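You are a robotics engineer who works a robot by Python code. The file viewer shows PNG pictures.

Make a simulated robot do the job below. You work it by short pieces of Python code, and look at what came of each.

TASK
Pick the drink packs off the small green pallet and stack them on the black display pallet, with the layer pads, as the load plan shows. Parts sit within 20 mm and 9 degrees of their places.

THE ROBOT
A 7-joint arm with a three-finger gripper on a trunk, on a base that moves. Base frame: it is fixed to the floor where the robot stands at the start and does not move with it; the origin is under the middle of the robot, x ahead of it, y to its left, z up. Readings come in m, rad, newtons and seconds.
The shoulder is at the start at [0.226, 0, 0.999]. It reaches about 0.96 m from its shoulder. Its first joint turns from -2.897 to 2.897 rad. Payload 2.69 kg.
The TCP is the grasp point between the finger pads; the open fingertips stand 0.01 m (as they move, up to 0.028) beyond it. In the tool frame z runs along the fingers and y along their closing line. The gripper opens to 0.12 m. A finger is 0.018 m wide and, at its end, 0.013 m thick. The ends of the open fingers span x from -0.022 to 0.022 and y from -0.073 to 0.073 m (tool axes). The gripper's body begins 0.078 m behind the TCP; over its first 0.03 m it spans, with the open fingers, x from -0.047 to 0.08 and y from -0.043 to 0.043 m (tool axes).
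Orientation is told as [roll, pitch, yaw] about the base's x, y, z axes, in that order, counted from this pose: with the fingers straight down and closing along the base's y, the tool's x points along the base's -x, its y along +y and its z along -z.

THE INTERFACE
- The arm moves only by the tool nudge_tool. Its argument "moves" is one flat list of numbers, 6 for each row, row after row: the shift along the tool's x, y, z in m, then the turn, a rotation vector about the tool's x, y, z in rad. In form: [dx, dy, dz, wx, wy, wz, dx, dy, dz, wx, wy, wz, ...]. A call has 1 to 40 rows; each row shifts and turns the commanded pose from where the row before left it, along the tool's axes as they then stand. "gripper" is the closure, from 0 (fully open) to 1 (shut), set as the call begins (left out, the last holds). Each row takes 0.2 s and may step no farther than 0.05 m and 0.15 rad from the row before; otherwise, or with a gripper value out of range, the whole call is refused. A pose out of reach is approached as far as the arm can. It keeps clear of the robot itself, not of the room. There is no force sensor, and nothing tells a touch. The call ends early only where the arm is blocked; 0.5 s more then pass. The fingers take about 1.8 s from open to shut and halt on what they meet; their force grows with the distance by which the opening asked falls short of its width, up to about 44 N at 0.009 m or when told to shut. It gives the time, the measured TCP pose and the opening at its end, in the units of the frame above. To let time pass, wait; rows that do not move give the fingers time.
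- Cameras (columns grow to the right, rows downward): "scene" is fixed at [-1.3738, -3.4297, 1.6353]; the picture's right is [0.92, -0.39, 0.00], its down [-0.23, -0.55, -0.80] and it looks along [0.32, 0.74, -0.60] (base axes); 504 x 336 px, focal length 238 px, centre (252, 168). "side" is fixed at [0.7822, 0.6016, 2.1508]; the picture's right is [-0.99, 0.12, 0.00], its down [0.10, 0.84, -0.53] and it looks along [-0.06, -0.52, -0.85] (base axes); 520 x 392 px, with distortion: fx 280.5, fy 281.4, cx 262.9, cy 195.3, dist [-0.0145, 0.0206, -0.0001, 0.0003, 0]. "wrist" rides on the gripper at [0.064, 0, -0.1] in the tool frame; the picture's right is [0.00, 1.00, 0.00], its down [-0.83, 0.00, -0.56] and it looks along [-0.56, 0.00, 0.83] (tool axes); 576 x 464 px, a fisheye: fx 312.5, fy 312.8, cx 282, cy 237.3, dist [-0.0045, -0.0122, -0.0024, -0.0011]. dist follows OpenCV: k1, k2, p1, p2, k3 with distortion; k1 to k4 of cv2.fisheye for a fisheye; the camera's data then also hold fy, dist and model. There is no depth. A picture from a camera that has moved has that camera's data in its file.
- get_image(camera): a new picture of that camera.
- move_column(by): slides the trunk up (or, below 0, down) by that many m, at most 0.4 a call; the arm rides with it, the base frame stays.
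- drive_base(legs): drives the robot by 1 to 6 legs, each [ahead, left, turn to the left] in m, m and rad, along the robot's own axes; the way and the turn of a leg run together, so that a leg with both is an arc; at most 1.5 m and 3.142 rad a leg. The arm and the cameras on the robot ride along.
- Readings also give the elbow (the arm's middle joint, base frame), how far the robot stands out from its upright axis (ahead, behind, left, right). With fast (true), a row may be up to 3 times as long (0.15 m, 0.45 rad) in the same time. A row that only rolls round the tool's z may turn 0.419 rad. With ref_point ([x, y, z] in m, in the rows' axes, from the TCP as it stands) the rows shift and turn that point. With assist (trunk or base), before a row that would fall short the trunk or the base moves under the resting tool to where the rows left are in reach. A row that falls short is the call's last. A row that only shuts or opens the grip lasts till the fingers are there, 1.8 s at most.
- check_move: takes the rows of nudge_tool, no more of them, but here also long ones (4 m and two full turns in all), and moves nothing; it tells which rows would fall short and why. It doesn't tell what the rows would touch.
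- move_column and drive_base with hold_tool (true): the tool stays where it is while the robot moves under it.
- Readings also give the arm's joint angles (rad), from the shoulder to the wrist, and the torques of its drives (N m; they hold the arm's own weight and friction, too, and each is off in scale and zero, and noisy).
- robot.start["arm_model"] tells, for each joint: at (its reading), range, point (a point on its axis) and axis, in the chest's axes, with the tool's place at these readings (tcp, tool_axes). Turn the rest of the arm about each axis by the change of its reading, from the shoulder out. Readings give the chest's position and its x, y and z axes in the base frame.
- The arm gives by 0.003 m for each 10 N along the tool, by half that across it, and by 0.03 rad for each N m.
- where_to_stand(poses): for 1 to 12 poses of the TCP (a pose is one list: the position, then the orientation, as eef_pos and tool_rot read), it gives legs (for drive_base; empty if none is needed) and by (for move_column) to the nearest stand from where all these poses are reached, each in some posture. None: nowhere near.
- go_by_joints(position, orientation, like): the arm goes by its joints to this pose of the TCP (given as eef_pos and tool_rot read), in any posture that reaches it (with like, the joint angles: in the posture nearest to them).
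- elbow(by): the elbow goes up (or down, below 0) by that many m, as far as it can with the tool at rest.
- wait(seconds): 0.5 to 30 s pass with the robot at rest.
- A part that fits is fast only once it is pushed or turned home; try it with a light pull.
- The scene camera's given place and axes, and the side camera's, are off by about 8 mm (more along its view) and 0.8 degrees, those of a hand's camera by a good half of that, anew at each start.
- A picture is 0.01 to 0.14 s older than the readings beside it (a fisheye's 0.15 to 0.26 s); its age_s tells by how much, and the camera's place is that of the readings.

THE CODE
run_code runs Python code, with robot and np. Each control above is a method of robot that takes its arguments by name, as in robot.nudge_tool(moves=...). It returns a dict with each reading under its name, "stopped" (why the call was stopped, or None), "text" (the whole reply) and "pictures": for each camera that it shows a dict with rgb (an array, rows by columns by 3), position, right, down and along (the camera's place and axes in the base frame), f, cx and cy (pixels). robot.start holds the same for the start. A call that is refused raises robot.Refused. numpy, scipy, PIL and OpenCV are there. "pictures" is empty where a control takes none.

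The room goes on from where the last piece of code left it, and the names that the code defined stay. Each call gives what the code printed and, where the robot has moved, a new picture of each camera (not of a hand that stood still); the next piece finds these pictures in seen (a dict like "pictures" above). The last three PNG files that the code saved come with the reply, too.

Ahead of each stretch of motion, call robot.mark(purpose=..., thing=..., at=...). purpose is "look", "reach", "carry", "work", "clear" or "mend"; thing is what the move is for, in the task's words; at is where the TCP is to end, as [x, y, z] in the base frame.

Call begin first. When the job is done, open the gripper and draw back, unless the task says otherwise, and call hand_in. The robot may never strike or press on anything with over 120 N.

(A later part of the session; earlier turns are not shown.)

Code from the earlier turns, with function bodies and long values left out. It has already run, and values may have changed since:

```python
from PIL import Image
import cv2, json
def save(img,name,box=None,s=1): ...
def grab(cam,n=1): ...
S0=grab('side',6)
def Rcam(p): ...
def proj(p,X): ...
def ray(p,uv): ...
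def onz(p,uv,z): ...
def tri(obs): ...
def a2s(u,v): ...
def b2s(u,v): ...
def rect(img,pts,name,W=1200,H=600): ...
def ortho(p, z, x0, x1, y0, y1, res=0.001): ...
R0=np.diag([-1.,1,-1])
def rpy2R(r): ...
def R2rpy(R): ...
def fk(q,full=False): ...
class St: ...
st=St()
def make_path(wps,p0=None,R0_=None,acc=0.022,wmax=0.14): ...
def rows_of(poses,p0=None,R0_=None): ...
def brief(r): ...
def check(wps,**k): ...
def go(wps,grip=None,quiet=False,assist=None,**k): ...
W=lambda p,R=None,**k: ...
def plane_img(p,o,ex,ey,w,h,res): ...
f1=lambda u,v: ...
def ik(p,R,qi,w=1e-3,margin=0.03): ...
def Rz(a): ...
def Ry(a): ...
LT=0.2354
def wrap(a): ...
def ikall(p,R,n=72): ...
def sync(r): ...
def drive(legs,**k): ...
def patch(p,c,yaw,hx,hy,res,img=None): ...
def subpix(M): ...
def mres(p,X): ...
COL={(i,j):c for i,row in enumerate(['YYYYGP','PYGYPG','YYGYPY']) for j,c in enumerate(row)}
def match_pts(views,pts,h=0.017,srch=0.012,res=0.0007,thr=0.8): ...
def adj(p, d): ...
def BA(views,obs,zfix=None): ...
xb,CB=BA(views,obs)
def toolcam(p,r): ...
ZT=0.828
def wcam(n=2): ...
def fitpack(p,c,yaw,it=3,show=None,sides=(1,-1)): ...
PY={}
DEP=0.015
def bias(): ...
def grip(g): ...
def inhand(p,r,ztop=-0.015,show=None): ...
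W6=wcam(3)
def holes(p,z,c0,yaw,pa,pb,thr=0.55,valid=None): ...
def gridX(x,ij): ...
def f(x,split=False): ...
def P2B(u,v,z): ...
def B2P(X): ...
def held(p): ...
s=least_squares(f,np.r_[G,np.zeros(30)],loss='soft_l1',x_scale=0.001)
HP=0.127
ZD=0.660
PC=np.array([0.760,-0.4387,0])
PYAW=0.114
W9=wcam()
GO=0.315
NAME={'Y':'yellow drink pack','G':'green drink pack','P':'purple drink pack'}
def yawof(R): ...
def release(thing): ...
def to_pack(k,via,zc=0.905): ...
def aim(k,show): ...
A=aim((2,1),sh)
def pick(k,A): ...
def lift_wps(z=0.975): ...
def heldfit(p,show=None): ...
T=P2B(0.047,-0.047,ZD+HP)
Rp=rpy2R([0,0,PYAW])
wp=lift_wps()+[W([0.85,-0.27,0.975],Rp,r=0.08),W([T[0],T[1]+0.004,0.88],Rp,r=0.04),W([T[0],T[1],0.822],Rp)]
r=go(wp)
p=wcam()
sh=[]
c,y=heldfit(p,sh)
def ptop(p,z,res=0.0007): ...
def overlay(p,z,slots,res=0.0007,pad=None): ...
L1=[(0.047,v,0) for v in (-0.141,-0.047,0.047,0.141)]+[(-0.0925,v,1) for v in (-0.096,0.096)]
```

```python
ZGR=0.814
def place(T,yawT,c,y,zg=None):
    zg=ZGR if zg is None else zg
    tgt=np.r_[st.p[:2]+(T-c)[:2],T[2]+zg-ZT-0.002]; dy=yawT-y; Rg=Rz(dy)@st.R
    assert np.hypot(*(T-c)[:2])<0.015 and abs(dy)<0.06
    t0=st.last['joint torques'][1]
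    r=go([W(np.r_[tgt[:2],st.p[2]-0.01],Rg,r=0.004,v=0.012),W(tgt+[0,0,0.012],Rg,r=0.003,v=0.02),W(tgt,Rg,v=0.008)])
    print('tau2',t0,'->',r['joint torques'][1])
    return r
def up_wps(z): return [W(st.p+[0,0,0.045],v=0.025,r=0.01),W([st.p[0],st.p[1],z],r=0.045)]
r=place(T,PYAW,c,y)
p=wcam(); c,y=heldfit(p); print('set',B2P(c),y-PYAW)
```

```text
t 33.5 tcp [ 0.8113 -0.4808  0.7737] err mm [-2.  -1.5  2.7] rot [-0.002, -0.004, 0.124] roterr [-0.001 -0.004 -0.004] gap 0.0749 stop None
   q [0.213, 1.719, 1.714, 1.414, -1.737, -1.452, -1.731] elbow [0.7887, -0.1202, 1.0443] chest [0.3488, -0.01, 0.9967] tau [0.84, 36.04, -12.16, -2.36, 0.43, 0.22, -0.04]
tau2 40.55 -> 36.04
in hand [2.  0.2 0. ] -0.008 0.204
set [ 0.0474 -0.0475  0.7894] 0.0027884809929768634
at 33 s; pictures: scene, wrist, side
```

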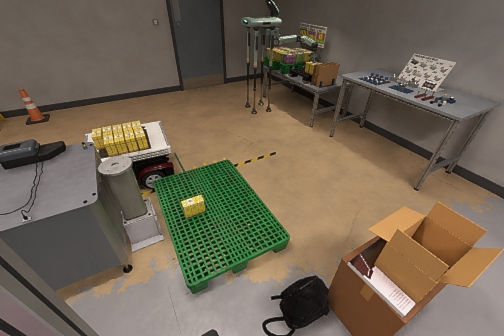

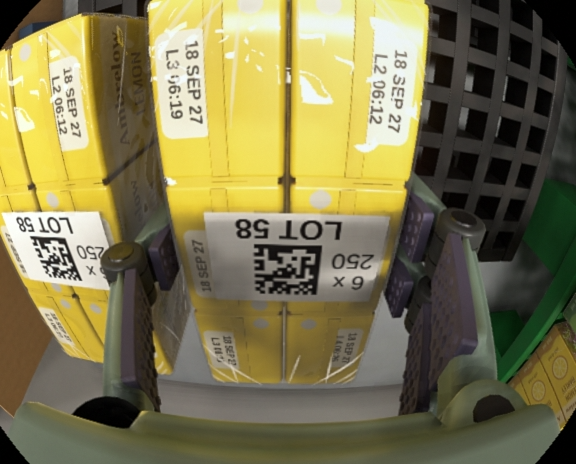

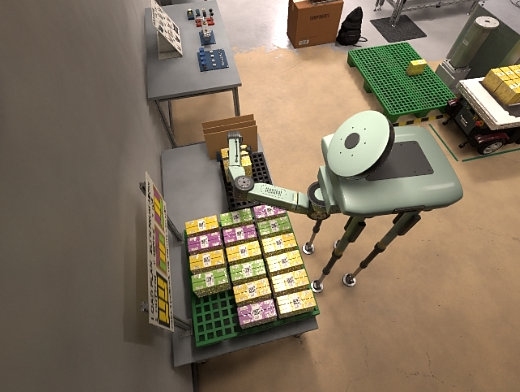

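```python
def fetch(k,via,zc=0.905):
    global ZGR
    wp=to_pack(k,via,zc); t=check(wp)['text']; assert 'every row is in reach' in t, t
    go(wp,quiet=True); sh=[]; A=aim(k,sh); r=pick(k,A); ZGR=r['eef_pos'][2]; return sh[0]
def carry(k,T,yawT,mid,zh,zl=0.975):
    Rp=rpy2R([0,0,yawT])
    robot.mark(purpose='carry',thing=NAME[COL[k]],at=[float(T[0]),float(T[1]),float(T[2]-DEP)])
    wp=lift_wps(zl)+mid+[W([T[0]+0.001,T[1]+0.001,zh],Rp)]
    t=check(wp)['text']; assert 'every row is in reach' in t, t
    r=go(wp); assert 0.070<r['finger_gap']<0.079
    p=wcam(); c,y=heldfit(p); print('held',B2P(c),round(y-yawT,3)); return p,c,y
def setdown(T,yawT,c,y):
    r=place(T,yawT,c,y); p=wcam(); c,y=heldfit(p); print('set',B2P(c),round(y-yawT,3)); return p
release('yellow drink pack')
im=fetch((2,3),up_wps(0.905))
T=P2B(0.047,0.047,ZD+HP); Rp=rpy2R([0,0,PYAW])
p,c,y=carry((2,3),T,PYAW,[W([0.84,-0.27,0.975],Rp,r=0.06),W([T[0],T[1]+0.004,0.89],Rp,r=0.04)],0.822)
setdown(T,PYAW,c,y)
Image.fromarray(overlay(p,ZD+HP,L1)).save('a.png')
```

```text
t 34.0 tcp [ 0.8105 -0.4781  0.7714] err mm [-2.8  1.2  0.4] rot [-0.003, -0.004, 0.122] roterr [-0.002 -0.004 -0.006] gap 0.0821 stop None
   q [0.209, 1.716, 1.714, 1.421, -1.731, -1.45, -1.733] elbow [0.7896, -0.1187, 1.0446] chest [0.3484, -0.0095, 0.9969] tau [3.16, 31.33, -10.49, -2.79, 0.57, 1.28, -0.06]
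pack (2, 3) [1.0029 0.1227 0.828 ] 0.095 0.198 shift [ -0.7  -2.2 -55. ] dyaw -0.002 prior diff [-1.7 -3.   0. ]
t 41.2 tcp [1.0043 0.1234 0.8149] err mm [0.2 0.  0.9] rot [0.002, -0.005, 0.091] roterr [ 0.002 -0.005 -0.002] gap 0.0748 stop None
   q [-0.991, 1.672, 1.541, 1.506, -1.665, -1.604, -0.609] elbow [0.6716, 0.2695, 1.0365] chest [0.3478, -0.011, 0.9957] tau [4.03, 25.78, -8.49, -0.6, -0.98, 0.2, -0.04]
t 45.6 tcp [ 0.8013 -0.3846  0.8209] err mm [-1.   1.1 -1.1] rot [0.001, -0.002, 0.11] roterr [ 0.001 -0.002 -0.004] gap 0.0748 stop None
   q [-0.061, 1.813, 1.628, 1.74, -1.798, -1.477, -1.772] elbow [0.8005, -0.0225, 1.0862] chest [0.3482, -0.0101, 0.9986] tau [1.42, 31.98, -15.27, -3.09, 0.14, 0.21, -0.01]
in hand [0.  0.6 0. ] -0.004 0.218
held [0.0468 0.0503 0.8347] -0.007
t 46.7 tcp [ 0.8039 -0.3873  0.7748] err mm [0.9 1.6 2.9] rot [0.003, -0.003, 0.12] roterr [ 0.003 -0.003 -0.001] gap 0.0748 stop None
   q [-0.04, 1.759, 1.705, 1.737, -1.733, -1.412, -1.791] elbow [0.8028, -0.0324, 1.0621] chest [0.3478, -0.0097, 0.9984] tau [3.31, 27.23, -12.89, -1.67, -0.39, 1.05, 0.07]
tau2 31.98 -> 27.23
in hand [0.  0.6 0. ] -0.004 0.212
set [0.0481 0.0458 0.7891] 0.001
at 47 s; pictures: scene, wrist, side, a.png
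```

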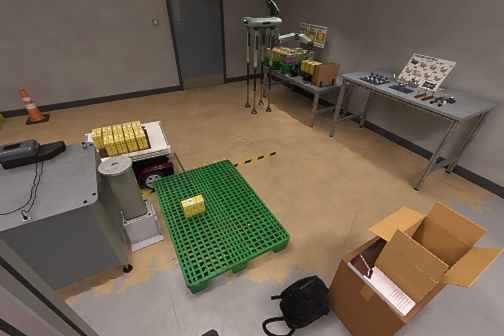

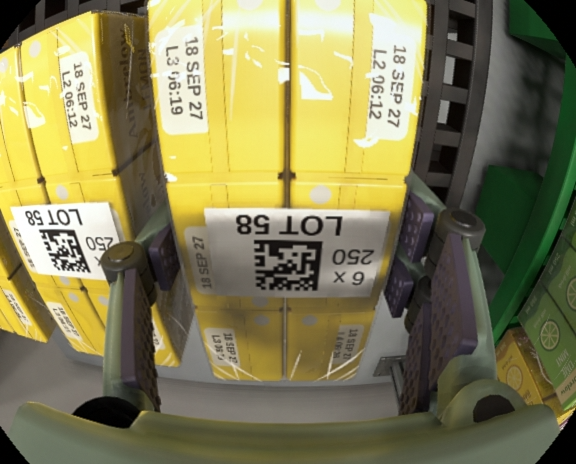

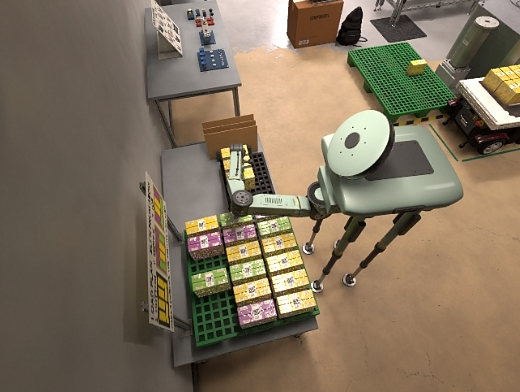

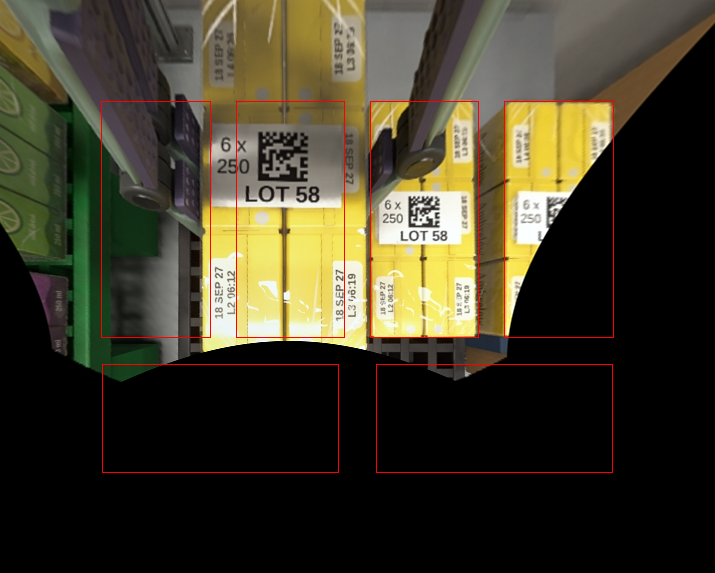

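```python
release('yellow drink pack')
im=fetch((1,1),up_wps(0.905))
T=P2B(0.047,0.141,ZD+HP)
p,c,y=carry((1,1),T,PYAW,[W([T[0],T[1],0.975],Rp,r=0.055)],0.822)
setdown(T,PYAW,c,y)
Image.fromarray(overlay(p,ZD+HP,L1)).save('a.png')
```

```text
t 47.3 tcp [ 0.8017 -0.3899  0.7734] err mm [-1.3 -1.   1.5] rot [0.0, -0.004, 0.121] roterr [ 0.    -0.004  0.   ] gap 0.082 stop None
   q [-0.04, 1.756, 1.705, 1.74, -1.728, -1.408, -1.796] elbow [0.8037, -0.0318, 1.0613] chest [0.3482, -0.0095, 0.9994] tau [3.25, 24.7, -9.46, -1.93, 0.13, 0.9, 0.03]
pack (1, 1) [0.7971 0.2914 0.828 ] 0.141 0.241 shift [ -2.9  -1.4 -53.4] dyaw 0.007 prior diff [-4. -3.  0.]
t 53.8 tcp [0.8002 0.2929 0.8126] err mm [ 1.7  0.3 -1.4] rot [0.0, -0.007, 0.14] roterr [ 0.001 -0.007 -0.008] gap 0.0751 stop None
   q [-1.682, 1.604, 1.475, 1.937, -1.635, -1.642, -0.401] elbow [0.4424, 0.3517, 1.0184] chest [0.3479, -0.0103, 1.0021] tau [1.97, 22.16, -9.24, -0.92, -0.07, 0.19, -0.03]
t 58.8 tcp [ 0.7911 -0.2922  0.8201] err mm [-0.6  0.1 -1.9] rot [-0.003, 0.0, 0.109] roterr [-0.003 -0.    -0.005] gap 0.0751 stop None
   q [-0.326, 1.792, 1.559, 2.005, -1.775, -1.487, -1.782] elbow [0.7894, 0.0669, 1.0795] chest [0.3481, -0.0105, 0.9987] tau [1.57, 27.73, -14.81, -2.85, 0.02, 0.0, -0.03]
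in hand [3.6 1.2 0. ] 0.0 0.213
held [0.0503 0.1425 0.8351] -0.003
t 60.1 tcp [ 0.789  -0.2937  0.772 ] err mm [0.4 0.5 2.4] rot [-0.001, -0.004, 0.111] roterr [-0.001 -0.004 -0.006] gap 0.0751 stop None
   q [-0.309, 1.733, 1.656, 2.021, -1.679, -1.424, -1.808] elbow [0.7955, 0.0644, 1.0572] chest [0.3478, -0.011, 1.0028] tau [1.06, 21.8, -10.71, -1.25, -0.17, 0.65, -0.06]
tau2 27.73 -> 21.8
in hand [3.6 1.2 0. ] 0.0 0.203
set [0.0459 0.1414 0.7856] -0.002
at 60 s; pictures: scene, wrist, side, a.png
```

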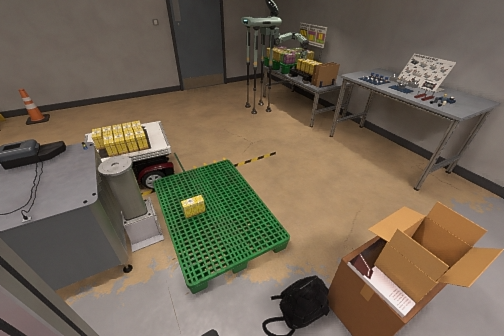

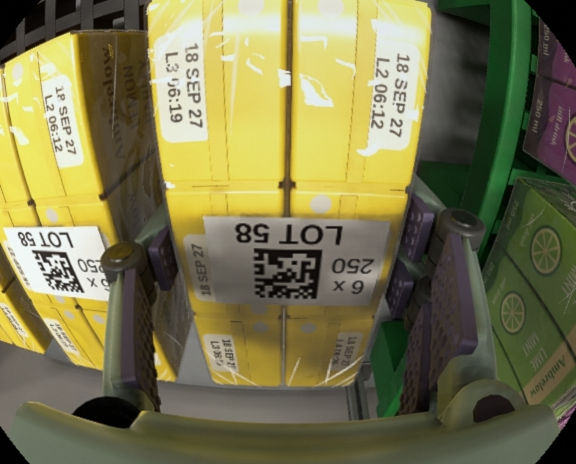

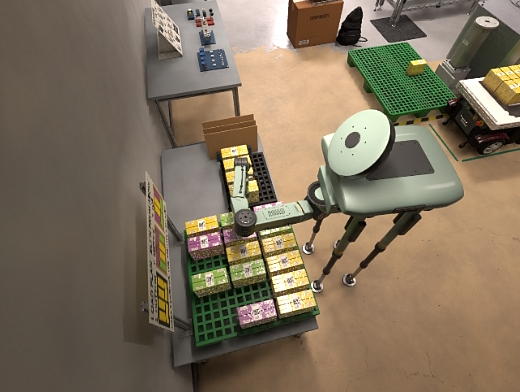

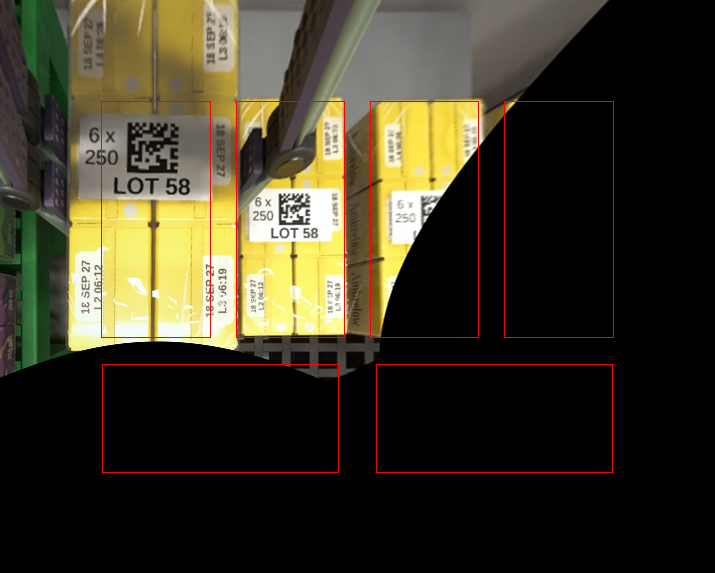

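```python
release('yellow drink pack')
im=fetch((0,0),up_wps(0.905)+[W([0.775,0.14,0.905],r=0.15)])
YC=PYAW-np.pi/2; Rc=rpy2R([0,0,YC])
T=P2B(-0.0925,-0.096,ZD+HP)
p,c,y=carry((0,0),T,YC,[W([0.79,0.13,0.975],rpy2R([0,0,-0.3]),r=0.12),W([0.77,-0.30,0.975],rpy2R([0,0,-1.2]),r=0.1),W([T[0]-0.012,T[1],0.945],Rc,r=0.04),W([T[0]-0.002,T[1],0.86],Rc,r=0.02)],0.822)
Image.fromarray(overlay(p,ZD+HP,L1)).save('a.png')
for u,v,cr in L1[:2]: 
    cc,yy,ss=fitpack(p,P2B(u,v,ZD+HP+0.001),PYAW); print(B2P(cc),yy-PYAW,ss)
```

```text
t 60.6 tcp [ 0.7879 -0.2935  0.7698] err mm [-0.7  0.7  0.2] rot [-0.003, -0.004, 0.111] roterr [-0.003 -0.004 -0.006] gap 0.0825 stop None
   q [-0.311, 1.73, 1.66, 2.023, -1.672, -1.421, -1.81] elbow [0.7978, 0.0646, 1.0552] chest [0.3475, -0.0108, 1.0027] tau [2.13, 21.42, -8.96, -1.67, 0.33, 0.75, -0.04]
Traceback (most recent call last):
  File "code28", line 3, in <module>
    im=fetch((0,0),up_wps(0.905)+[W([0.775,0.14,0.905],r=0.15)])
  File "code26", line 4, in fetch
    wp=to_pack(k,via,zc); t=check(wp)['text']; assert 'every row is in reach' in t, t
                                                      ^^^^^^^^^^^^^^^^^^^^^^^^^^^^
AssertionError: would fall short: row 19, 20 (row 19: the arm would meet the robot's body; short by 0.03 m and 0.0 rad; another posture of the arm reaches the last pose; with assist the robot looks for a place from which the rows are in reach)
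at 61 s; pictures: scene, wrist, side
```

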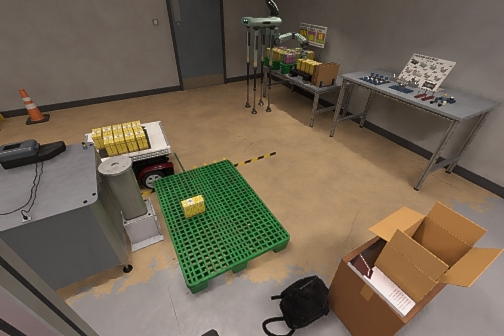

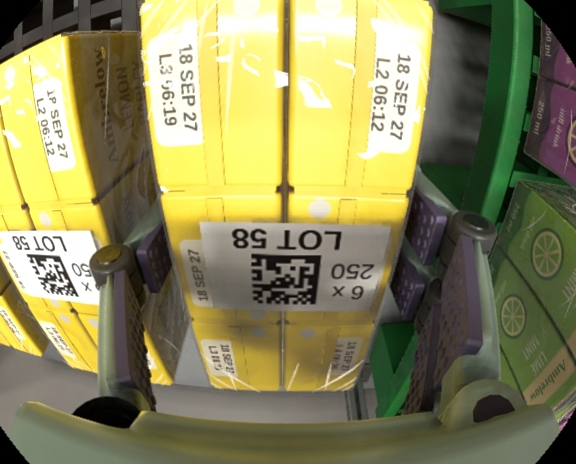

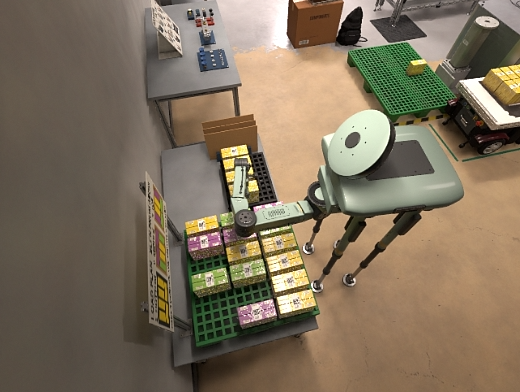

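```python
im=fetch((1,3),up_wps(0.905))
YC=PYAW-np.pi/2; Rc=rpy2R([0,0,YC])
T=P2B(-0.0925,-0.096,ZD+HP)
p,c,y=carry((1,3),T,YC,[W([0.77,-0.28,0.975],rpy2R([0,0,-0.9]),r=0.1),W([T[0]-0.012,T[1],0.945],Rc,r=0.04),W([T[0]-0.002,T[1],0.86],Rc,r=0.02)],0.822)
Image.fromarray(overlay(p,ZD+HP,L1)).save('a.png')
for u,v,cr in L1[:2]: 
    cc,yy,ss=fitpack(p,P2B(u,v,ZD+HP+0.001),PYAW); print(B2P(cc),yy-PYAW,ss)
```

```text
pack (1, 3) [0.8212 0.1025 0.828 ] 0.127 0.197 shift [ -1.2  -2.2 -53.3] dyaw -0.001 prior diff [-1.8 -1.6  0. ]
t 66.5 tcp [0.8222 0.1025 0.815 ] err mm [0.1 0.7 1. ] rot [-0.002, -0.003, 0.128] roterr [-0.002 -0.003 -0.002] gap 0.0749 stop None
   q [-1.389, 1.616, 1.456, 2.187, -1.672, -1.635, -0.932] elbow [0.5474, 0.3376, 1.0182] chest [0.3473, -0.0107, 1.0011] tau [2.73, 18.61, -7.0, -1.45, 0.2, 0.02, 0.0]
t 72.1 tcp [ 0.6777 -0.5418  0.8212] err mm [-2.3  1.8 -0.8] rot [0.005, 0.003, -1.46] roterr [ 0.004 -0.005 -0.003] gap 0.0749 stop None
   q [0.431, 1.751, 1.63, 1.464, -1.752, -1.538, -0.428] elbow [0.7538, -0.1912, 1.0638] chest [0.3472, -0.0112, 1.0021] tau [2.35, 39.09, -15.34, -2.61, 0.11, 0.02, -0.05]
in hand [2.4 0.4 0. ] 0.0 0.276
held [-0.0939 -0.0965  0.8344] -0.003
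[ 0.0498 -0.1422  0.788 ] -0.015999999999999917 0.166
[ 0.0494 -0.0511  0.788 ] 0.01600000000000014 0.3
at 72 s; pictures: scene, wrist, side, a.png
```

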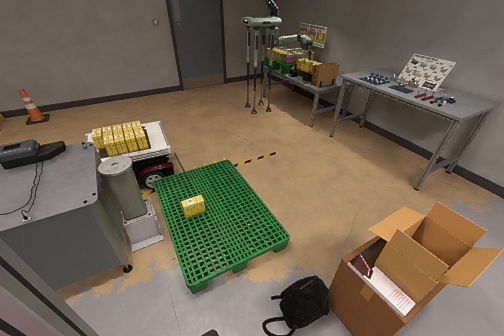

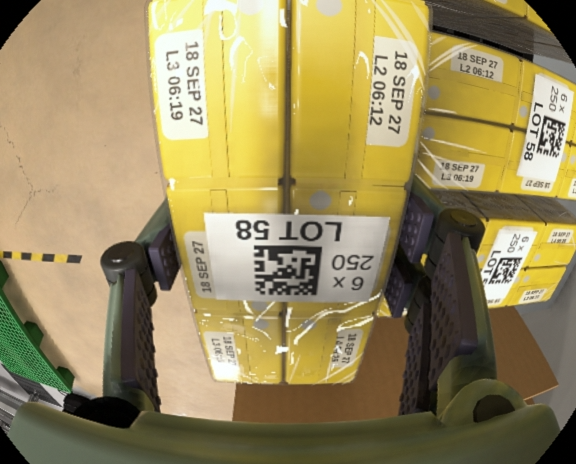

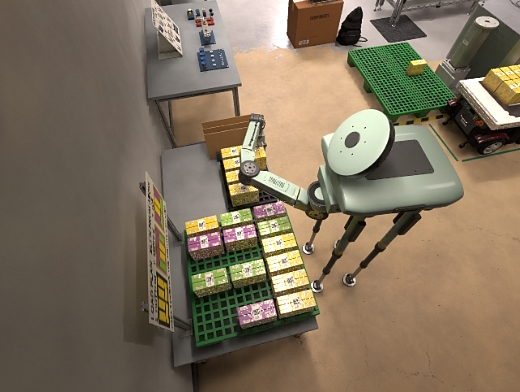

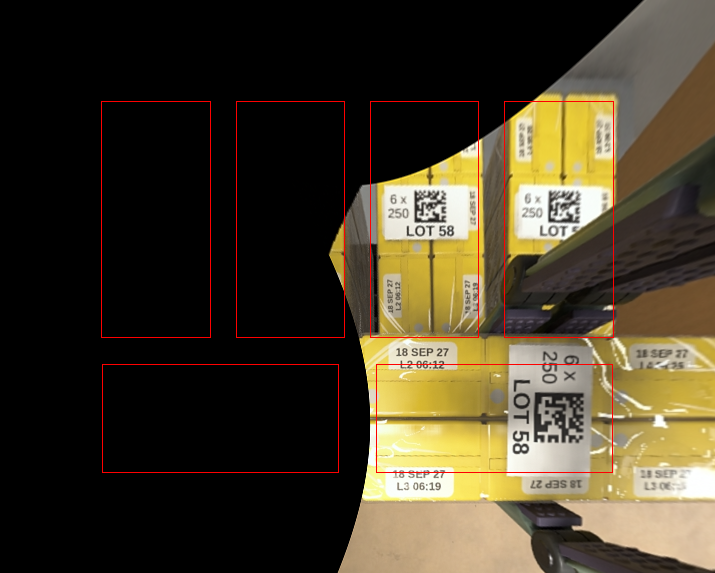

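```python
setdown(T,YC,c,y)
assert st.last['eef_pos'][2]-st.p[2]>0.0005
release('yellow drink pack')
im=fetch((2,5),[W(st.p+[0,0,0.045],v=0.025,r=0.01),W([st.p[0],st.p[1],0.89],r=0.045)])
T=P2B(-0.0925,0.096,ZD+HP)
p,c,y=carry((2,5),T,YC,[W([T[0]+0.002,T[1]-0.003,0.965],Rc,r=0.035),W([T[0]-0.002,T[1],0.86],Rc,r=0.02)],0.822)
Image.fromarray(overlay(p,ZD+HP,L1)).save('a.png')
```

```text
t 73.1 tcp [ 0.6794 -0.5425  0.7737] err mm [-1.9  0.4  1.7] rot [0.001, -0.001, -1.457] roterr [-0.001 -0.001 -0.003] gap 0.0749 stop None
   q [0.429, 1.702, 1.686, 1.475, -1.712, -1.468, -0.429] elbow [0.7567, -0.19, 1.0421] chest [0.3475, -0.0094, 0.9984] tau [2.34, 35.25, -12.98, -2.3, 0.04, -0.58, -0.03]
tau2 39.09 -> 35.25
in hand [2.4 0.4 0. ] 0.0 0.272
set [-0.0923 -0.0954  0.7883] -0.002
t 73.7 tcp [ 0.6765 -0.5435  0.7725] err mm [-4.8 -0.6  0.5] rot [-0.004, -0.004, -1.459] roterr [-0.004  0.004 -0.005] gap 0.0823 stop None
   q [0.429, 1.696, 1.684, 1.477, -1.709, -1.466, -0.433] elbow [0.7587, -0.1918, 1.0401] chest [0.3473, -0.0109, 0.9988] tau [-0.63, 31.7, -8.71, -3.06, 1.74, -0.24, -0.01]
pack (2, 5) [ 1.0244 -0.0684  0.828 ] 0.133 0.191 shift [ -0.1  -1.4 -55.5] dyaw -0.002 prior diff [-2.7 -3.8  0. ]
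t 80.1 tcp [ 1.0261 -0.0678  0.8169] err mm [-1.1 -1.8  2.9] rot [-0.001, -0.004, 0.136] roterr [-0.    -0.004  0.001] gap 0.0746 stop None
   q [-0.632, 1.784, 1.67, 1.463, -1.791, -1.496, -0.946] elbow [0.7531, 0.1698, 1.0726] chest [0.3481, -0.0098, 0.9985] tau [-1.22, 27.83, -7.94, -2.71, 0.2, -1.32, 0.01]
t 85.1 tcp [ 0.6562 -0.3521  0.8211] err mm [-2.   0.7 -0.9] rot [0.004, 0.003, -1.461] roterr [ 0.003 -0.004 -0.004] gap 0.0746 stop None
   q [-0.066, 1.794, 1.531, 2.15, -1.778, -1.485, -0.618] elbow [0.7989, -0.0182, 1.0826] chest [0.3474, -0.0113, 1.0] tau [2.31, 23.89, -14.03, -3.12, 0.01, 0.03, -0.02]
in hand [-0.8  0.4  0. ] 0.001 0.25
held [-0.0916  0.1     0.8334] -0.002
at 85 s; pictures: scene, wrist, side, a.png
```

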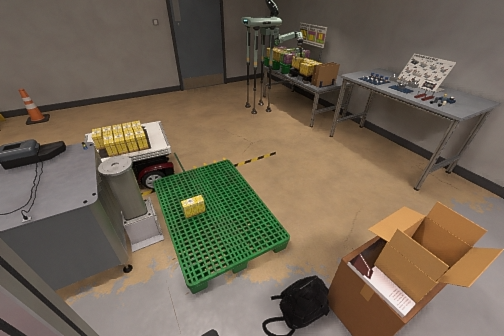

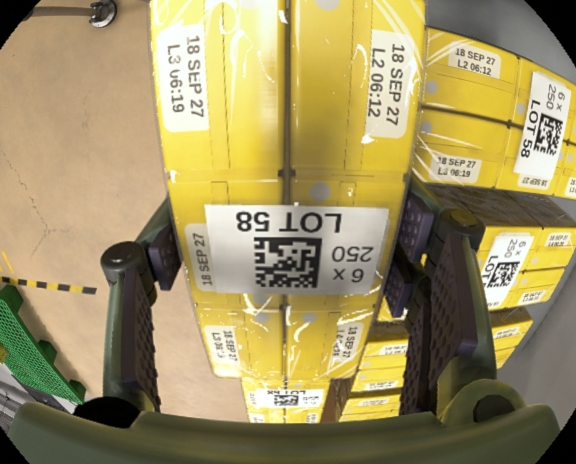

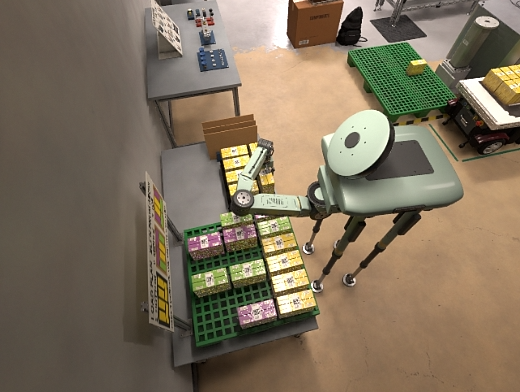

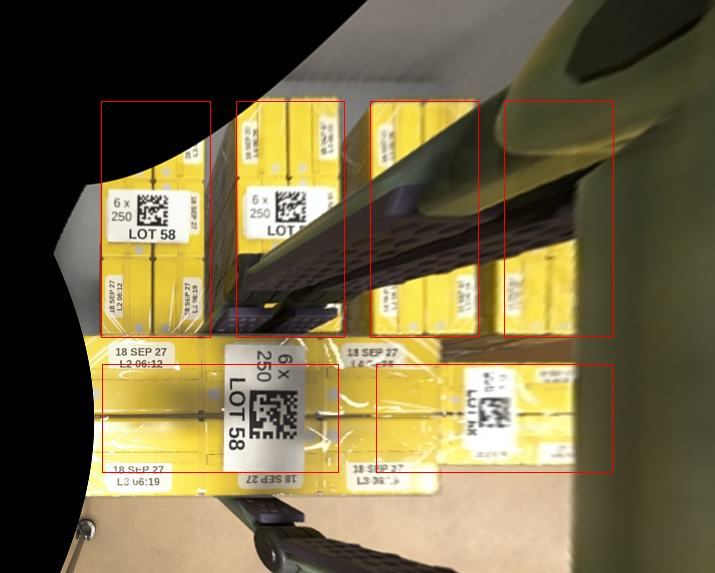

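```python
T=P2B(-0.0935,0.097,ZD+HP)
setdown(T,YC,c,y)
assert st.last['eef_pos'][2]-st.p[2]>0.0005
GR=0.342
def release(thing):
    robot.mark(purpose='clear',thing=thing,at=list(map(float,st.p+[0,0,0.06])))
    return grip(GR)
release('yellow drink pack')
Sfix=adj(CB['S'],s.x[6:12])
def scam(n=4):
    o=dict(Sfix); o['rgb']=grab('side',n)['rgb']; return o
save(S0['rgb'],'a.png',(195,105,275,170),14)
save(W6['rgb'],'b.png',(0,200,200,464),4)
```

```text
t 86.1 tcp [ 0.6557 -0.3561  0.7758] err mm [-1.  -0.   1.9] rot [0.0, 0.002, -1.461] roterr [ 0.002  0.    -0.006] gap 0.0746 stop None
   q [-0.044, 1.742, 1.632, 2.154, -1.681, -1.426, -0.637] elbow [0.804, -0.0272, 1.0603] chest [0.347, -0.011, 0.9998] tau [2.71, 21.92, -10.58, -2.06, 0.08, -0.24, 0.0]
tau2 23.89 -> 21.92
in hand [-0.8  0.4  0. ] 0.002 0.298
set [-0.0936  0.0959  0.7901] 0.0
t 86.7 tcp [ 0.6555 -0.3568  0.7737] err mm [-1.2 -0.7 -0.2] rot [0.0, 0.0, -1.459] roterr [ 0.     0.    -0.004] gap 0.0786 stop None
   q [-0.044, 1.738, 1.635, 2.152, -1.676, -1.424, -0.637] elbow [0.803, -0.0295, 1.0574] chest [0.3469, -0.0109, 0.9997] tau [1.96, 20.81, -8.17, -1.41, 0.14, 0.11, -0.01]
at 87 s; pictures: scene, wrist, side, a.png, b.png
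```

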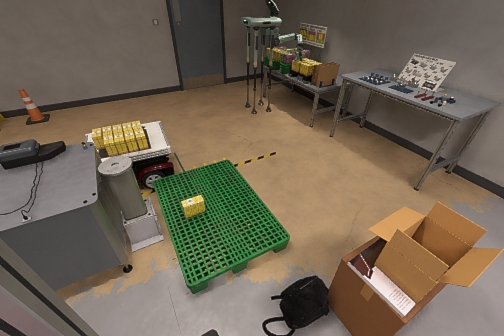

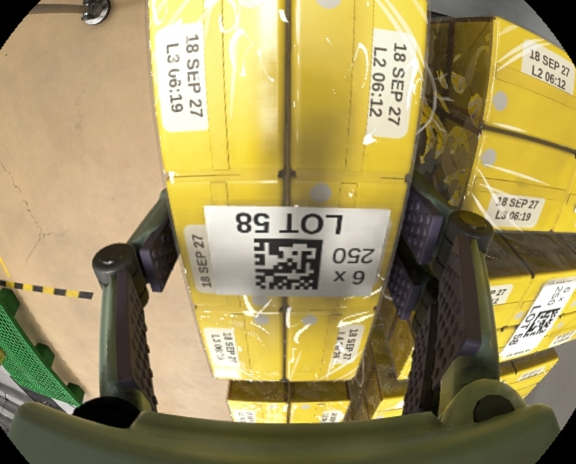

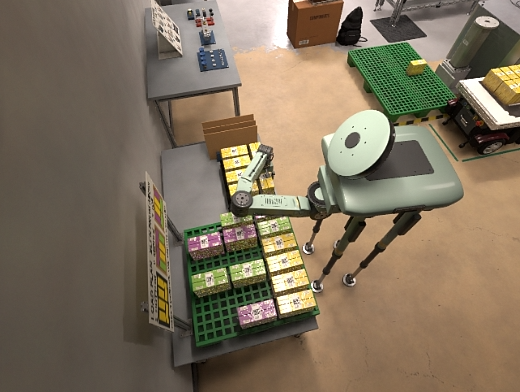

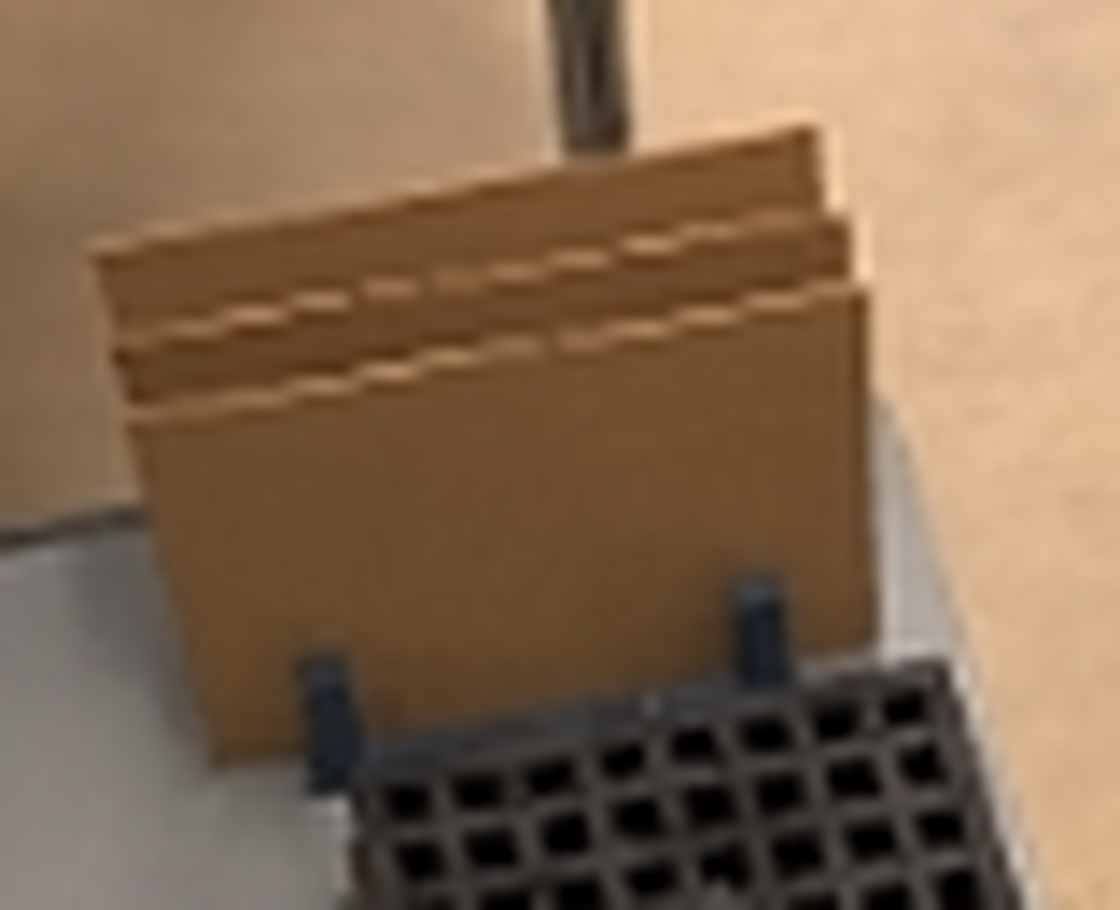

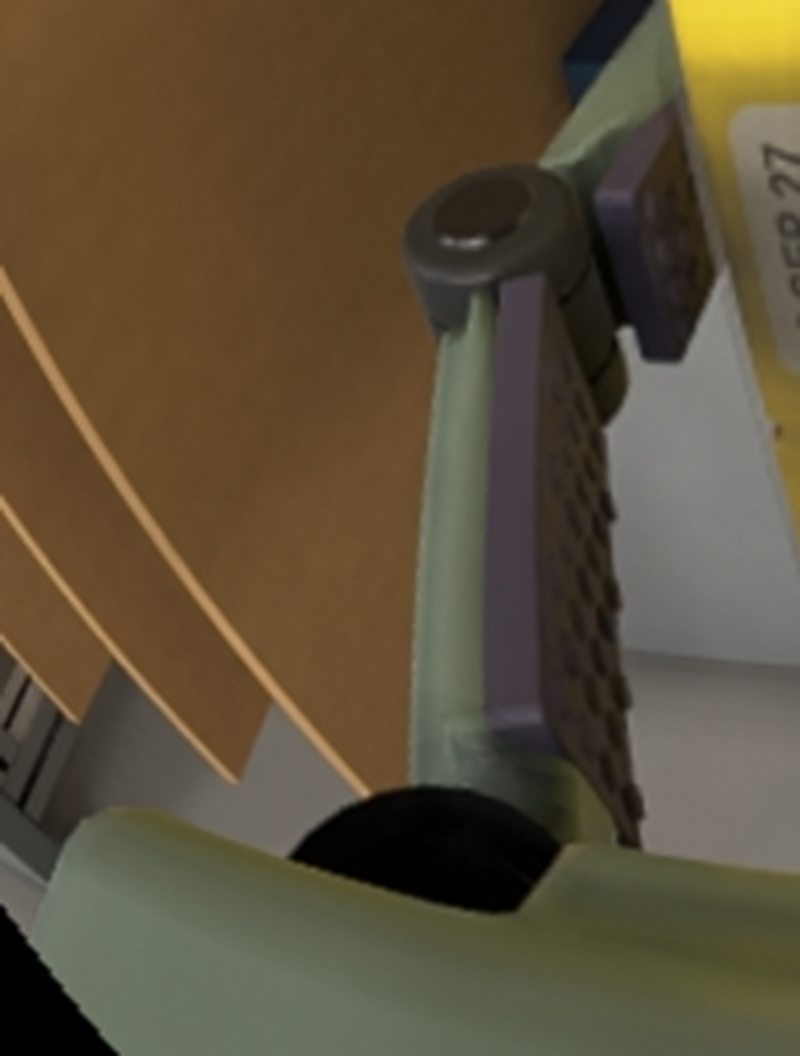

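```python
sa=lambda u,v:(195+u/14-.5,105+v/14-.5); wb=lambda u,v:(u/4-.5,200+v/4-.5)
X2,e=tri([(Sfix,sa(108,345)),(W6,wb(235,782))]); print(X2,e,B2P(X2))
X3,e=tri([(Sfix,sa(88,248)),(W6,wb(78,722))]); print(X3,e,B2P(X3))
zt=(X2[2]+X3[2])/2
for n,a,b in [(1,(125,418),(868,283)),(2,(108,345),(850,212)),(3,(88,248),(818,122))]:
    A_=B2P(onz(Sfix,sa(*a),zt)[0]);B_=B2P(onz(Sfix,sa(*b),zt)[0]); print(n,A_,B_,np.linalg.norm(A_-B_))
for z in (0.60,0.61,0.62):
    A_=B2P(onz(Sfix,sa(212,772),z)[0]);B_=B2P(onz(Sfix,sa(880,645),z)[0]); print('bottom',A_,B_,np.linalg.norm(A_-B_))
print('post',B2P(tri([(Sfix,sa(760,590)),(W6,(120,12))])[0]))
# pad1 top edge points in W6
for uv in [(5,275),(110,470),(270,700),(365,793)]: print(B2P(onz(W6,wb(*uv),zt)[0]))
save(seen['scene']['rgb'],'a.png',(285,45,350,95),16)
```

```text
[ 1.0109 -0.7467  0.8265] [array([ 0.1, -0.4]), array([ 2.5, -0.5])] [ 0.2143 -0.3345  0.8265]
[ 1.0196 -0.8093  0.8263] [array([ 0.1, -0.3]), array([ 1.4, -0. ])] [ 0.2158 -0.3977  0.8263]
1 [ 0.2133 -0.2838  0.8264] [-0.1341 -0.2866  0.8264] 0.34740585469173674
2 [ 0.2152 -0.331   0.8264] [-0.1362 -0.3337  0.8264] 0.35137308342392753
3 [ 0.2166 -0.3954  0.8264] [-0.1346 -0.3964  0.8264] 0.3512038654782925
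bottom [ 0.2136 -0.2603  0.6   ] [-0.13   -0.2616  0.6   ] 0.3436951109015204
bottom [ 0.2132 -0.252   0.61  ] [-0.1283 -0.2533  0.61  ] 0.341472767372923
bottom [ 0.2127 -0.2436  0.62  ] [-0.1266 -0.2449  0.62  ] 0.33925042384432547
post [-0.0731 -0.2739  0.6451]
[ 0.0623 -0.2881  0.8264]
[ 0.1014 -0.2909  0.8264]
[ 0.1662 -0.2946  0.8264]
[ 0.2008 -0.2901  0.8264]
at 87 s; pictures: a.png
```

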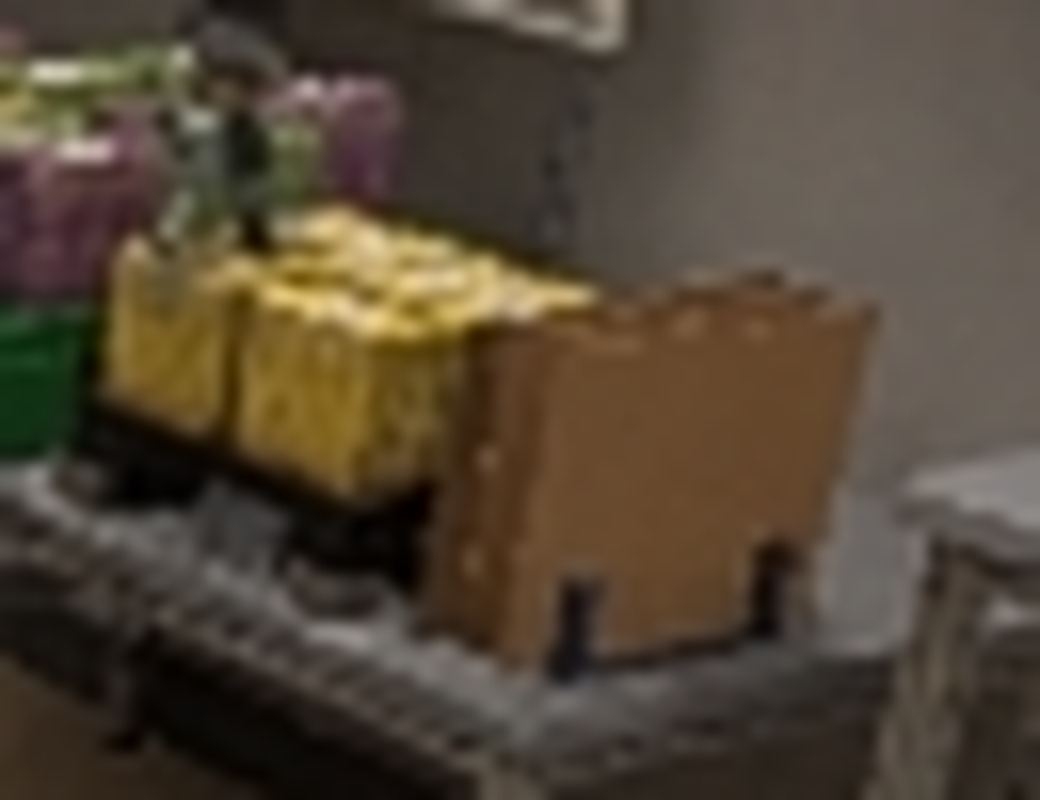

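```python
RP=Rz(PYAW)
def Rx(a): c,s_=np.cos(a),np.sin(a); return np.array([[1,0,0],[0,c,-s_],[0,s_,c]])
def padR(pitch,roll):  # pitch: fingers from down to ahead; roll about the fingers, to flat
    return RP@Ry(-pitch)@R0@Rz(roll)
RF=padR(np.pi/2,np.pi/2); print(RP.T@RF)
PW,PLn=0.263,0.35
def padpts(p,R,dep=0.028):
    a,b=np.meshgrid(np.linspace(-PLn/2,PLn/2,15),np.linspace(0.028-dep,0.028-dep+PW,12))
    return p+np.c_[a.ravel(),np.zeros(a.size),b.ravel()]@R.T
def boxd(Q,lo,hi): 
    d=np.maximum(np.maximum(np.array(lo)-Q,Q-np.array(hi)),0); return np.linalg.norm(d,axis=1).min()
def clear(poses,Zn,others,stand):
    out=[]
    for p,R in poses:
        X=padpts(p,R); Q=(X-PC)@RP
        d={'stack':boxd(Q,[-0.135,-0.183,0],[0.132,0.183,Zn]),'posts':boxd(Q,[-0.09,-0.43,0],[0.17,-0.25,0.65]),'supply':boxd(Q,[-0.16,0.28,0],[0.42,0.9,0.83]),'plan':boxd(Q,[0.44,0.19,0],[0.6,0.9,1.2])}
        d['pads']=min([boxd(Q,[-0.137,v-0.005,0],[0.217,v+0.005,0.828]) for v in others]+[9])
        B=(X-np.r_[stand[:2],0])@Rz(stand[2]); d['robot']=min(boxd(B,[-0.31,-0.22,1.13],[0.25,0.22,1.7]),boxd(B,[-0.17,-0.17,0],[0.31,0.17,1.2]))
        out.append(d)
    return {k:np.round([d[k] for d in out],3) for k in out[0]}
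def base_now():
    c=np.array(st.last['chest position']); ax=np.array(st.last['chest axes'][0]); h=np.arctan2(ax[1],ax[0]); return np.array([c[0]-0.1256*np.cos(h),c[1]-0.1256*np.sin(h),h])
def stand_of(sx,sy,h): return np.array([sx-0.2256*np.cos(h),sy-0.2256*np.sin(h),h])
def to_cur(wps,stand):
    b=base_now(); D=Rz(b[2]-stand[2]); out=[]
    for w in wps:
        o=dict(w); o['p']=np.r_[b[:2],0]+D@(w['p']-np.r_[stand[:2],0]); o['R']=None if w['R'] is None else D@w['R']; out.append(o)
    return out
def check_long(wps):
    poses=make_path(wps); n=int(np.ceil(len(poses)/39)); sel=poses[n-1::n]
    if sel[-1] is not poses[-1]: sel=sel+[poses[-1]]
    return len(sel),robot.check_move(moves=[float(x) for x in rows_of(sel).ravel()])['text']
def pad_carry(g,Zn,vp):
    zc=max(1.0,Zn+0.10)
    return [W(g+[0,0,0.105],r=0.012,v=0.03),W(P2B(0.0,vp,0.5*(0.99+zc)),padR(0.5,0.1),r=0.06),W(P2B(-0.09,vp+0.06,zc+0.02),padR(1.25,0.9),r=0.08),W(P2B(-0.1315,-0.03,Zn+0.09),RF,r=0.05),W(P2B(-0.1315,0,Zn+0.03),RF)]
Z1=0.788
g=P2B(0.04,-0.287,0.829); Rg=padR(0,0)
wc=pad_carry(g,Z1,-0.287)
for sx,sy,h in [(0.207,-0.69,0.0),(0.207,-0.69,0.3),(0.207,-0.69,0.5),(0.22,-0.62,0.2),(0.25,-0.45,0.11),(0.36,-0.28,0.0)]:
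    S_=stand_of(sx,sy,h)
    wp=[W(st.p+[0,0,0.06],r=0.01),W([st.p[0],st.p[1],0.91])]+to_cur([W(g+[0,0,0.09],Rg),W(g,Rg,r=0.001)]+wc+[W(P2B(-0.1315,0,Z1),RF,r=0.001),W(P2B(-0.185,0,Z1),RF)],S_)
    print(sx,sy,h,check_long(wp))
for k,v in clear(make_path(wc,g,Rg),Z1,[-0.333,-0.396],stand_of(0.207,-0.69,0.3)).items(): print(k,v)
```

```text
[[-0.  0.  1.]
 [ 1.  0. -0.]
 [-0.  1. -0.]]
0.207 -0.69 0.0 (21, 'would fall short: row 16, 17, 18, 19, 20, 21 (row 16: joint 4 at its end (1 is at the shoulder); short by 0.004 m and 0.017 rad; another posture of the arm reaches the last pose; with assist the robot looks for a place from which the rows are in reach)')
0.207 -0.69 0.3 (38, 'would fall short: row 30, 31, 32, 33, 34, 35, 36, 37, 38 (row 30: joint 4 at its end (1 is at the shoulder); short by 0.031 m and 0.14 rad; another posture of the arm reaches the last pose; with assist the robot looks for a place from which the rows are in reach)')
0.207 -0.69 0.5 (37, 'would fall short: row 29, 30, 31, 32, 33, 34, 35, 36, 37 (row 29: joint 4 at its end (1 is at the shoulder); short by 0.033 m and 0.14 rad; another posture of the arm reaches the last pose; with assist the robot looks for a place from which the rows are in reach)')
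0.22 -0.62 0.2 (39, 'would fall short: row 30, 31, 32, 33, 34, 35, 36, 37, 38, 39 (row 30: joint 4 at its end (1 is at the shoulder); short by 0.005 m and 0.035 rad; another posture of the arm reaches the last pose; with assist the robot looks for a place from which the rows are in reach)')
0.25 -0.45 0.11 (20, 'would fall short: row 17, 18, 19, 20 (row 17: joint 4 at its end (1 is at the shoulder); short by 0.073 m and 0.227 rad; no clear posture reaches the last pose from here; it does with the base -0.071 m ahead and 0.071 to the left; it does with the tool turned by [0.0, -0.192, -0.192] rad about the base axes; with assist the robot looks for a place from which the rows are in reach)')
0.36 -0.28 0.0 (20, 'would fall short: row 15, 16, 17, 18, 19, 20 (row 15: joint 2, 6 at its end (1 is at the shoulder); short by 0.005 m and 0.035 rad; another posture of the arm reaches the last pose; with assist the robot looks for a place from which the rows are in reach)')
stack [0.104 0.104 0.104 0.103 0.097 0.092 0.077 0.055 0.03  0.005 0.    0.    0.    0.    0.02  0.041 0.055 0.063 0.073 0.081 0.069 0.043 0.03 ]
posts [0.    0.    0.    0.018 0.02  0.017 0.021 0.03  0.053 0.081 0.111 0.142 0.173 0.205 0.235 0.263 0.281 0.285 0.275 0.251 0.218 0.193 0.184]
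supply [0.567 0.567 0.567 0.566 0.56  0.555 0.54  0.518 0.493 0.468 0.443 0.419 0.396 0.373 0.349 0.32  0.281 0.236 0.197 0.163 0.131 0.111 0.105]
plan [0.527 0.527 0.527 0.526 0.521 0.518 0.517 0.518 0.521 0.523 0.516 0.498 0.47  0.442 0.415 0.388 0.361 0.338 0.322 0.313 0.31  0.309 0.309]
pads [0.041 0.041 0.041 0.04  0.037 0.034 0.035 0.039 0.045 0.059 0.074 0.09  0.107 0.124 0.14  0.152 0.154 0.141 0.126 0.124 0.134 0.147 0.153]
robot [0.333 0.333 0.333 0.331 0.324 0.319 0.318 0.319 0.323 0.329 0.337 0.346 0.355 0.366 0.376 0.386 0.38  0.369 0.361 0.355 0.353 0.355 0.357]
at 87 s; pictures: scene, wrist, side
```

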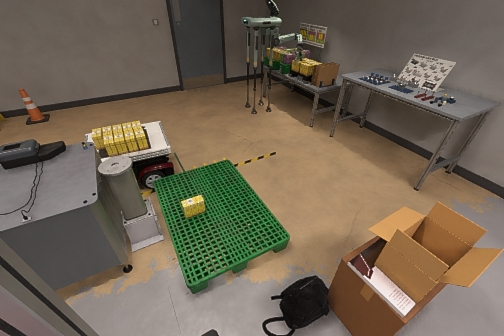

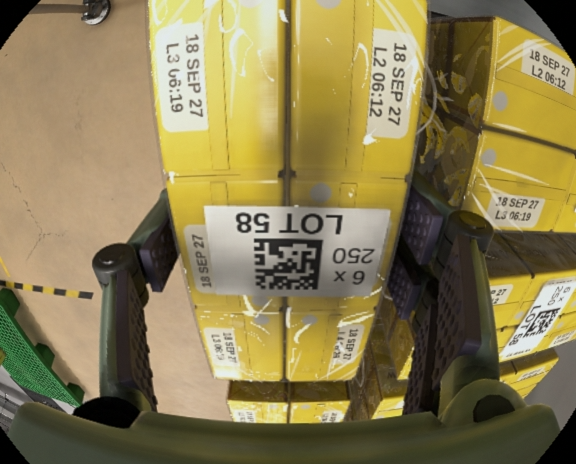

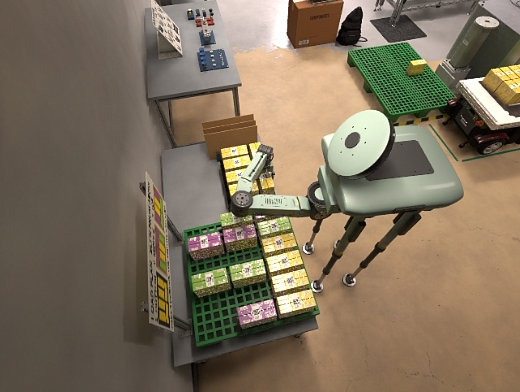

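```python
def pad_carry(g,Zn,vp):
    zc=max(1.04,Zn+0.10)
    return [W(g+[0,0,0.115],r=0.02,v=0.035),W(P2B(0.06,vp-0.005,0.5*(1.02+zc)),padR(0.65,0.0),r=0.06),W(P2B(0.05,vp+0.02,zc),padR(1.35,0.85),r=0.08),
            W(P2B(-0.03,-0.12,Zn+0.11),padR(np.pi/2,1.5),r=0.08),W(P2B(-0.1315,0,Zn+0.065),RF,r=0.03),W(P2B(-0.1315,0,Zn+0.03),RF)]
wc=pad_carry(g,Z1,-0.287)
for sx,sy,h in [(0.207,-0.69,0.0),(0.207,-0.69,0.25),(0.207,-0.69,0.5),(0.20,-0.62,0.11),(0.19,-0.55,0.11),(0.19,-0.55,0.0)]:
    S_=stand_of(sx,sy,h)
    wp=[W(st.p+[0,0,0.06],r=0.01),W([st.p[0],st.p[1],0.91])]+to_cur([W(g+[0,0,0.09],Rg),W(g,Rg,r=0.001)]+wc+[W(P2B(-0.1315,0,Z1),RF,r=0.001),W(P2B(-0.185,0,Z1),RF)],S_)
    print(sx,sy,h,check_long(wp))
ps=make_path(wc,g,Rg)
for k,v in clear(ps,Z1,[-0.333,-0.396],stand_of(0.207,-0.69,0.3)).items(): print(k,v)
print(np.round([np.linalg.norm(p-R[:,2]*LT-[0.207,-0.69,1.0]) for p,R in ps],3))
```

```text
0.207 -0.69 0.0 (22, 'every row is in reach')
0.207 -0.69 0.25 (21, 'every row is in reach')
0.207 -0.69 0.5 (39, 'every row is in reach')
0.2 -0.62 0.11 (21, 'every row is in reach')
0.19 -0.55 0.11 (21, 'would fall short: row 19, 21 (row 19: joint 4 at its end (1 is at the shoulder); short by 0.005 m and 0.0 rad; the last pose is in reach with the trunk moved by -0.45 m; with assist the robot looks for a place from which the rows are in reach)')
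0.19 -0.55 0.0 (22, 'would fall short: row 22 (row 22: joint 3, 4 at its end (1 is at the shoulder); short by 0.008 m and 0.0 rad; the last pose is in reach with the trunk moved by -0.45 m; with assist the robot looks for a place from which the rows are in reach)')
stack [0.104 0.104 0.104 0.104 0.105 0.106 0.103 0.09  0.072 0.05  0.03  0.014 0.029 0.053 0.073 0.089 0.1   0.101 0.098 0.097 0.093 0.087 0.079 0.069 0.044 0.03 ]
posts [0.    0.    0.    0.027 0.028 0.031 0.039 0.048 0.06  0.076 0.099 0.125 0.157 0.192 0.225 0.254 0.281 0.297 0.298 0.285 0.265 0.244 0.228 0.218 0.197 0.184]
supply [0.567 0.567 0.567 0.567 0.568 0.569 0.566 0.553 0.535 0.513 0.491 0.47  0.45  0.431 0.411 0.39  0.366 0.332 0.295 0.261 0.228 0.194 0.159 0.124 0.106 0.105]
plan [0.527 0.527 0.527 0.522 0.51  0.5   0.494 0.492 0.495 0.497 0.487 0.46  0.429 0.4   0.374 0.348 0.323 0.296 0.272 0.257 0.252 0.258 0.274 0.297 0.308 0.309]
pads [0.041 0.041 0.041 0.041 0.04  0.039 0.039 0.043 0.052 0.064 0.08  0.095 0.113 0.132 0.149 0.164 0.173 0.17  0.153 0.126 0.1   0.097 0.114 0.141 0.152 0.153]
robot [0.333 0.333 0.333 0.334 0.34  0.35  0.362 0.376 0.392 0.408 0.425 0.442 0.46  0.476 0.491 0.504 0.506 0.492 0.474 0.454 0.432 0.41  0.389 0.367 0.357 0.357]
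[0.631 0.636 0.643 0.643 0.624 0.603 0.581 0.56  0.538 0.518 0.498 0.48  0.462 0.444 0.425 0.406 0.386 0.365 0.348 0.336 0.327 0.32  0.315 0.316 0.328 0.336]
at 87 s; pictures: scene, wrist, side
```

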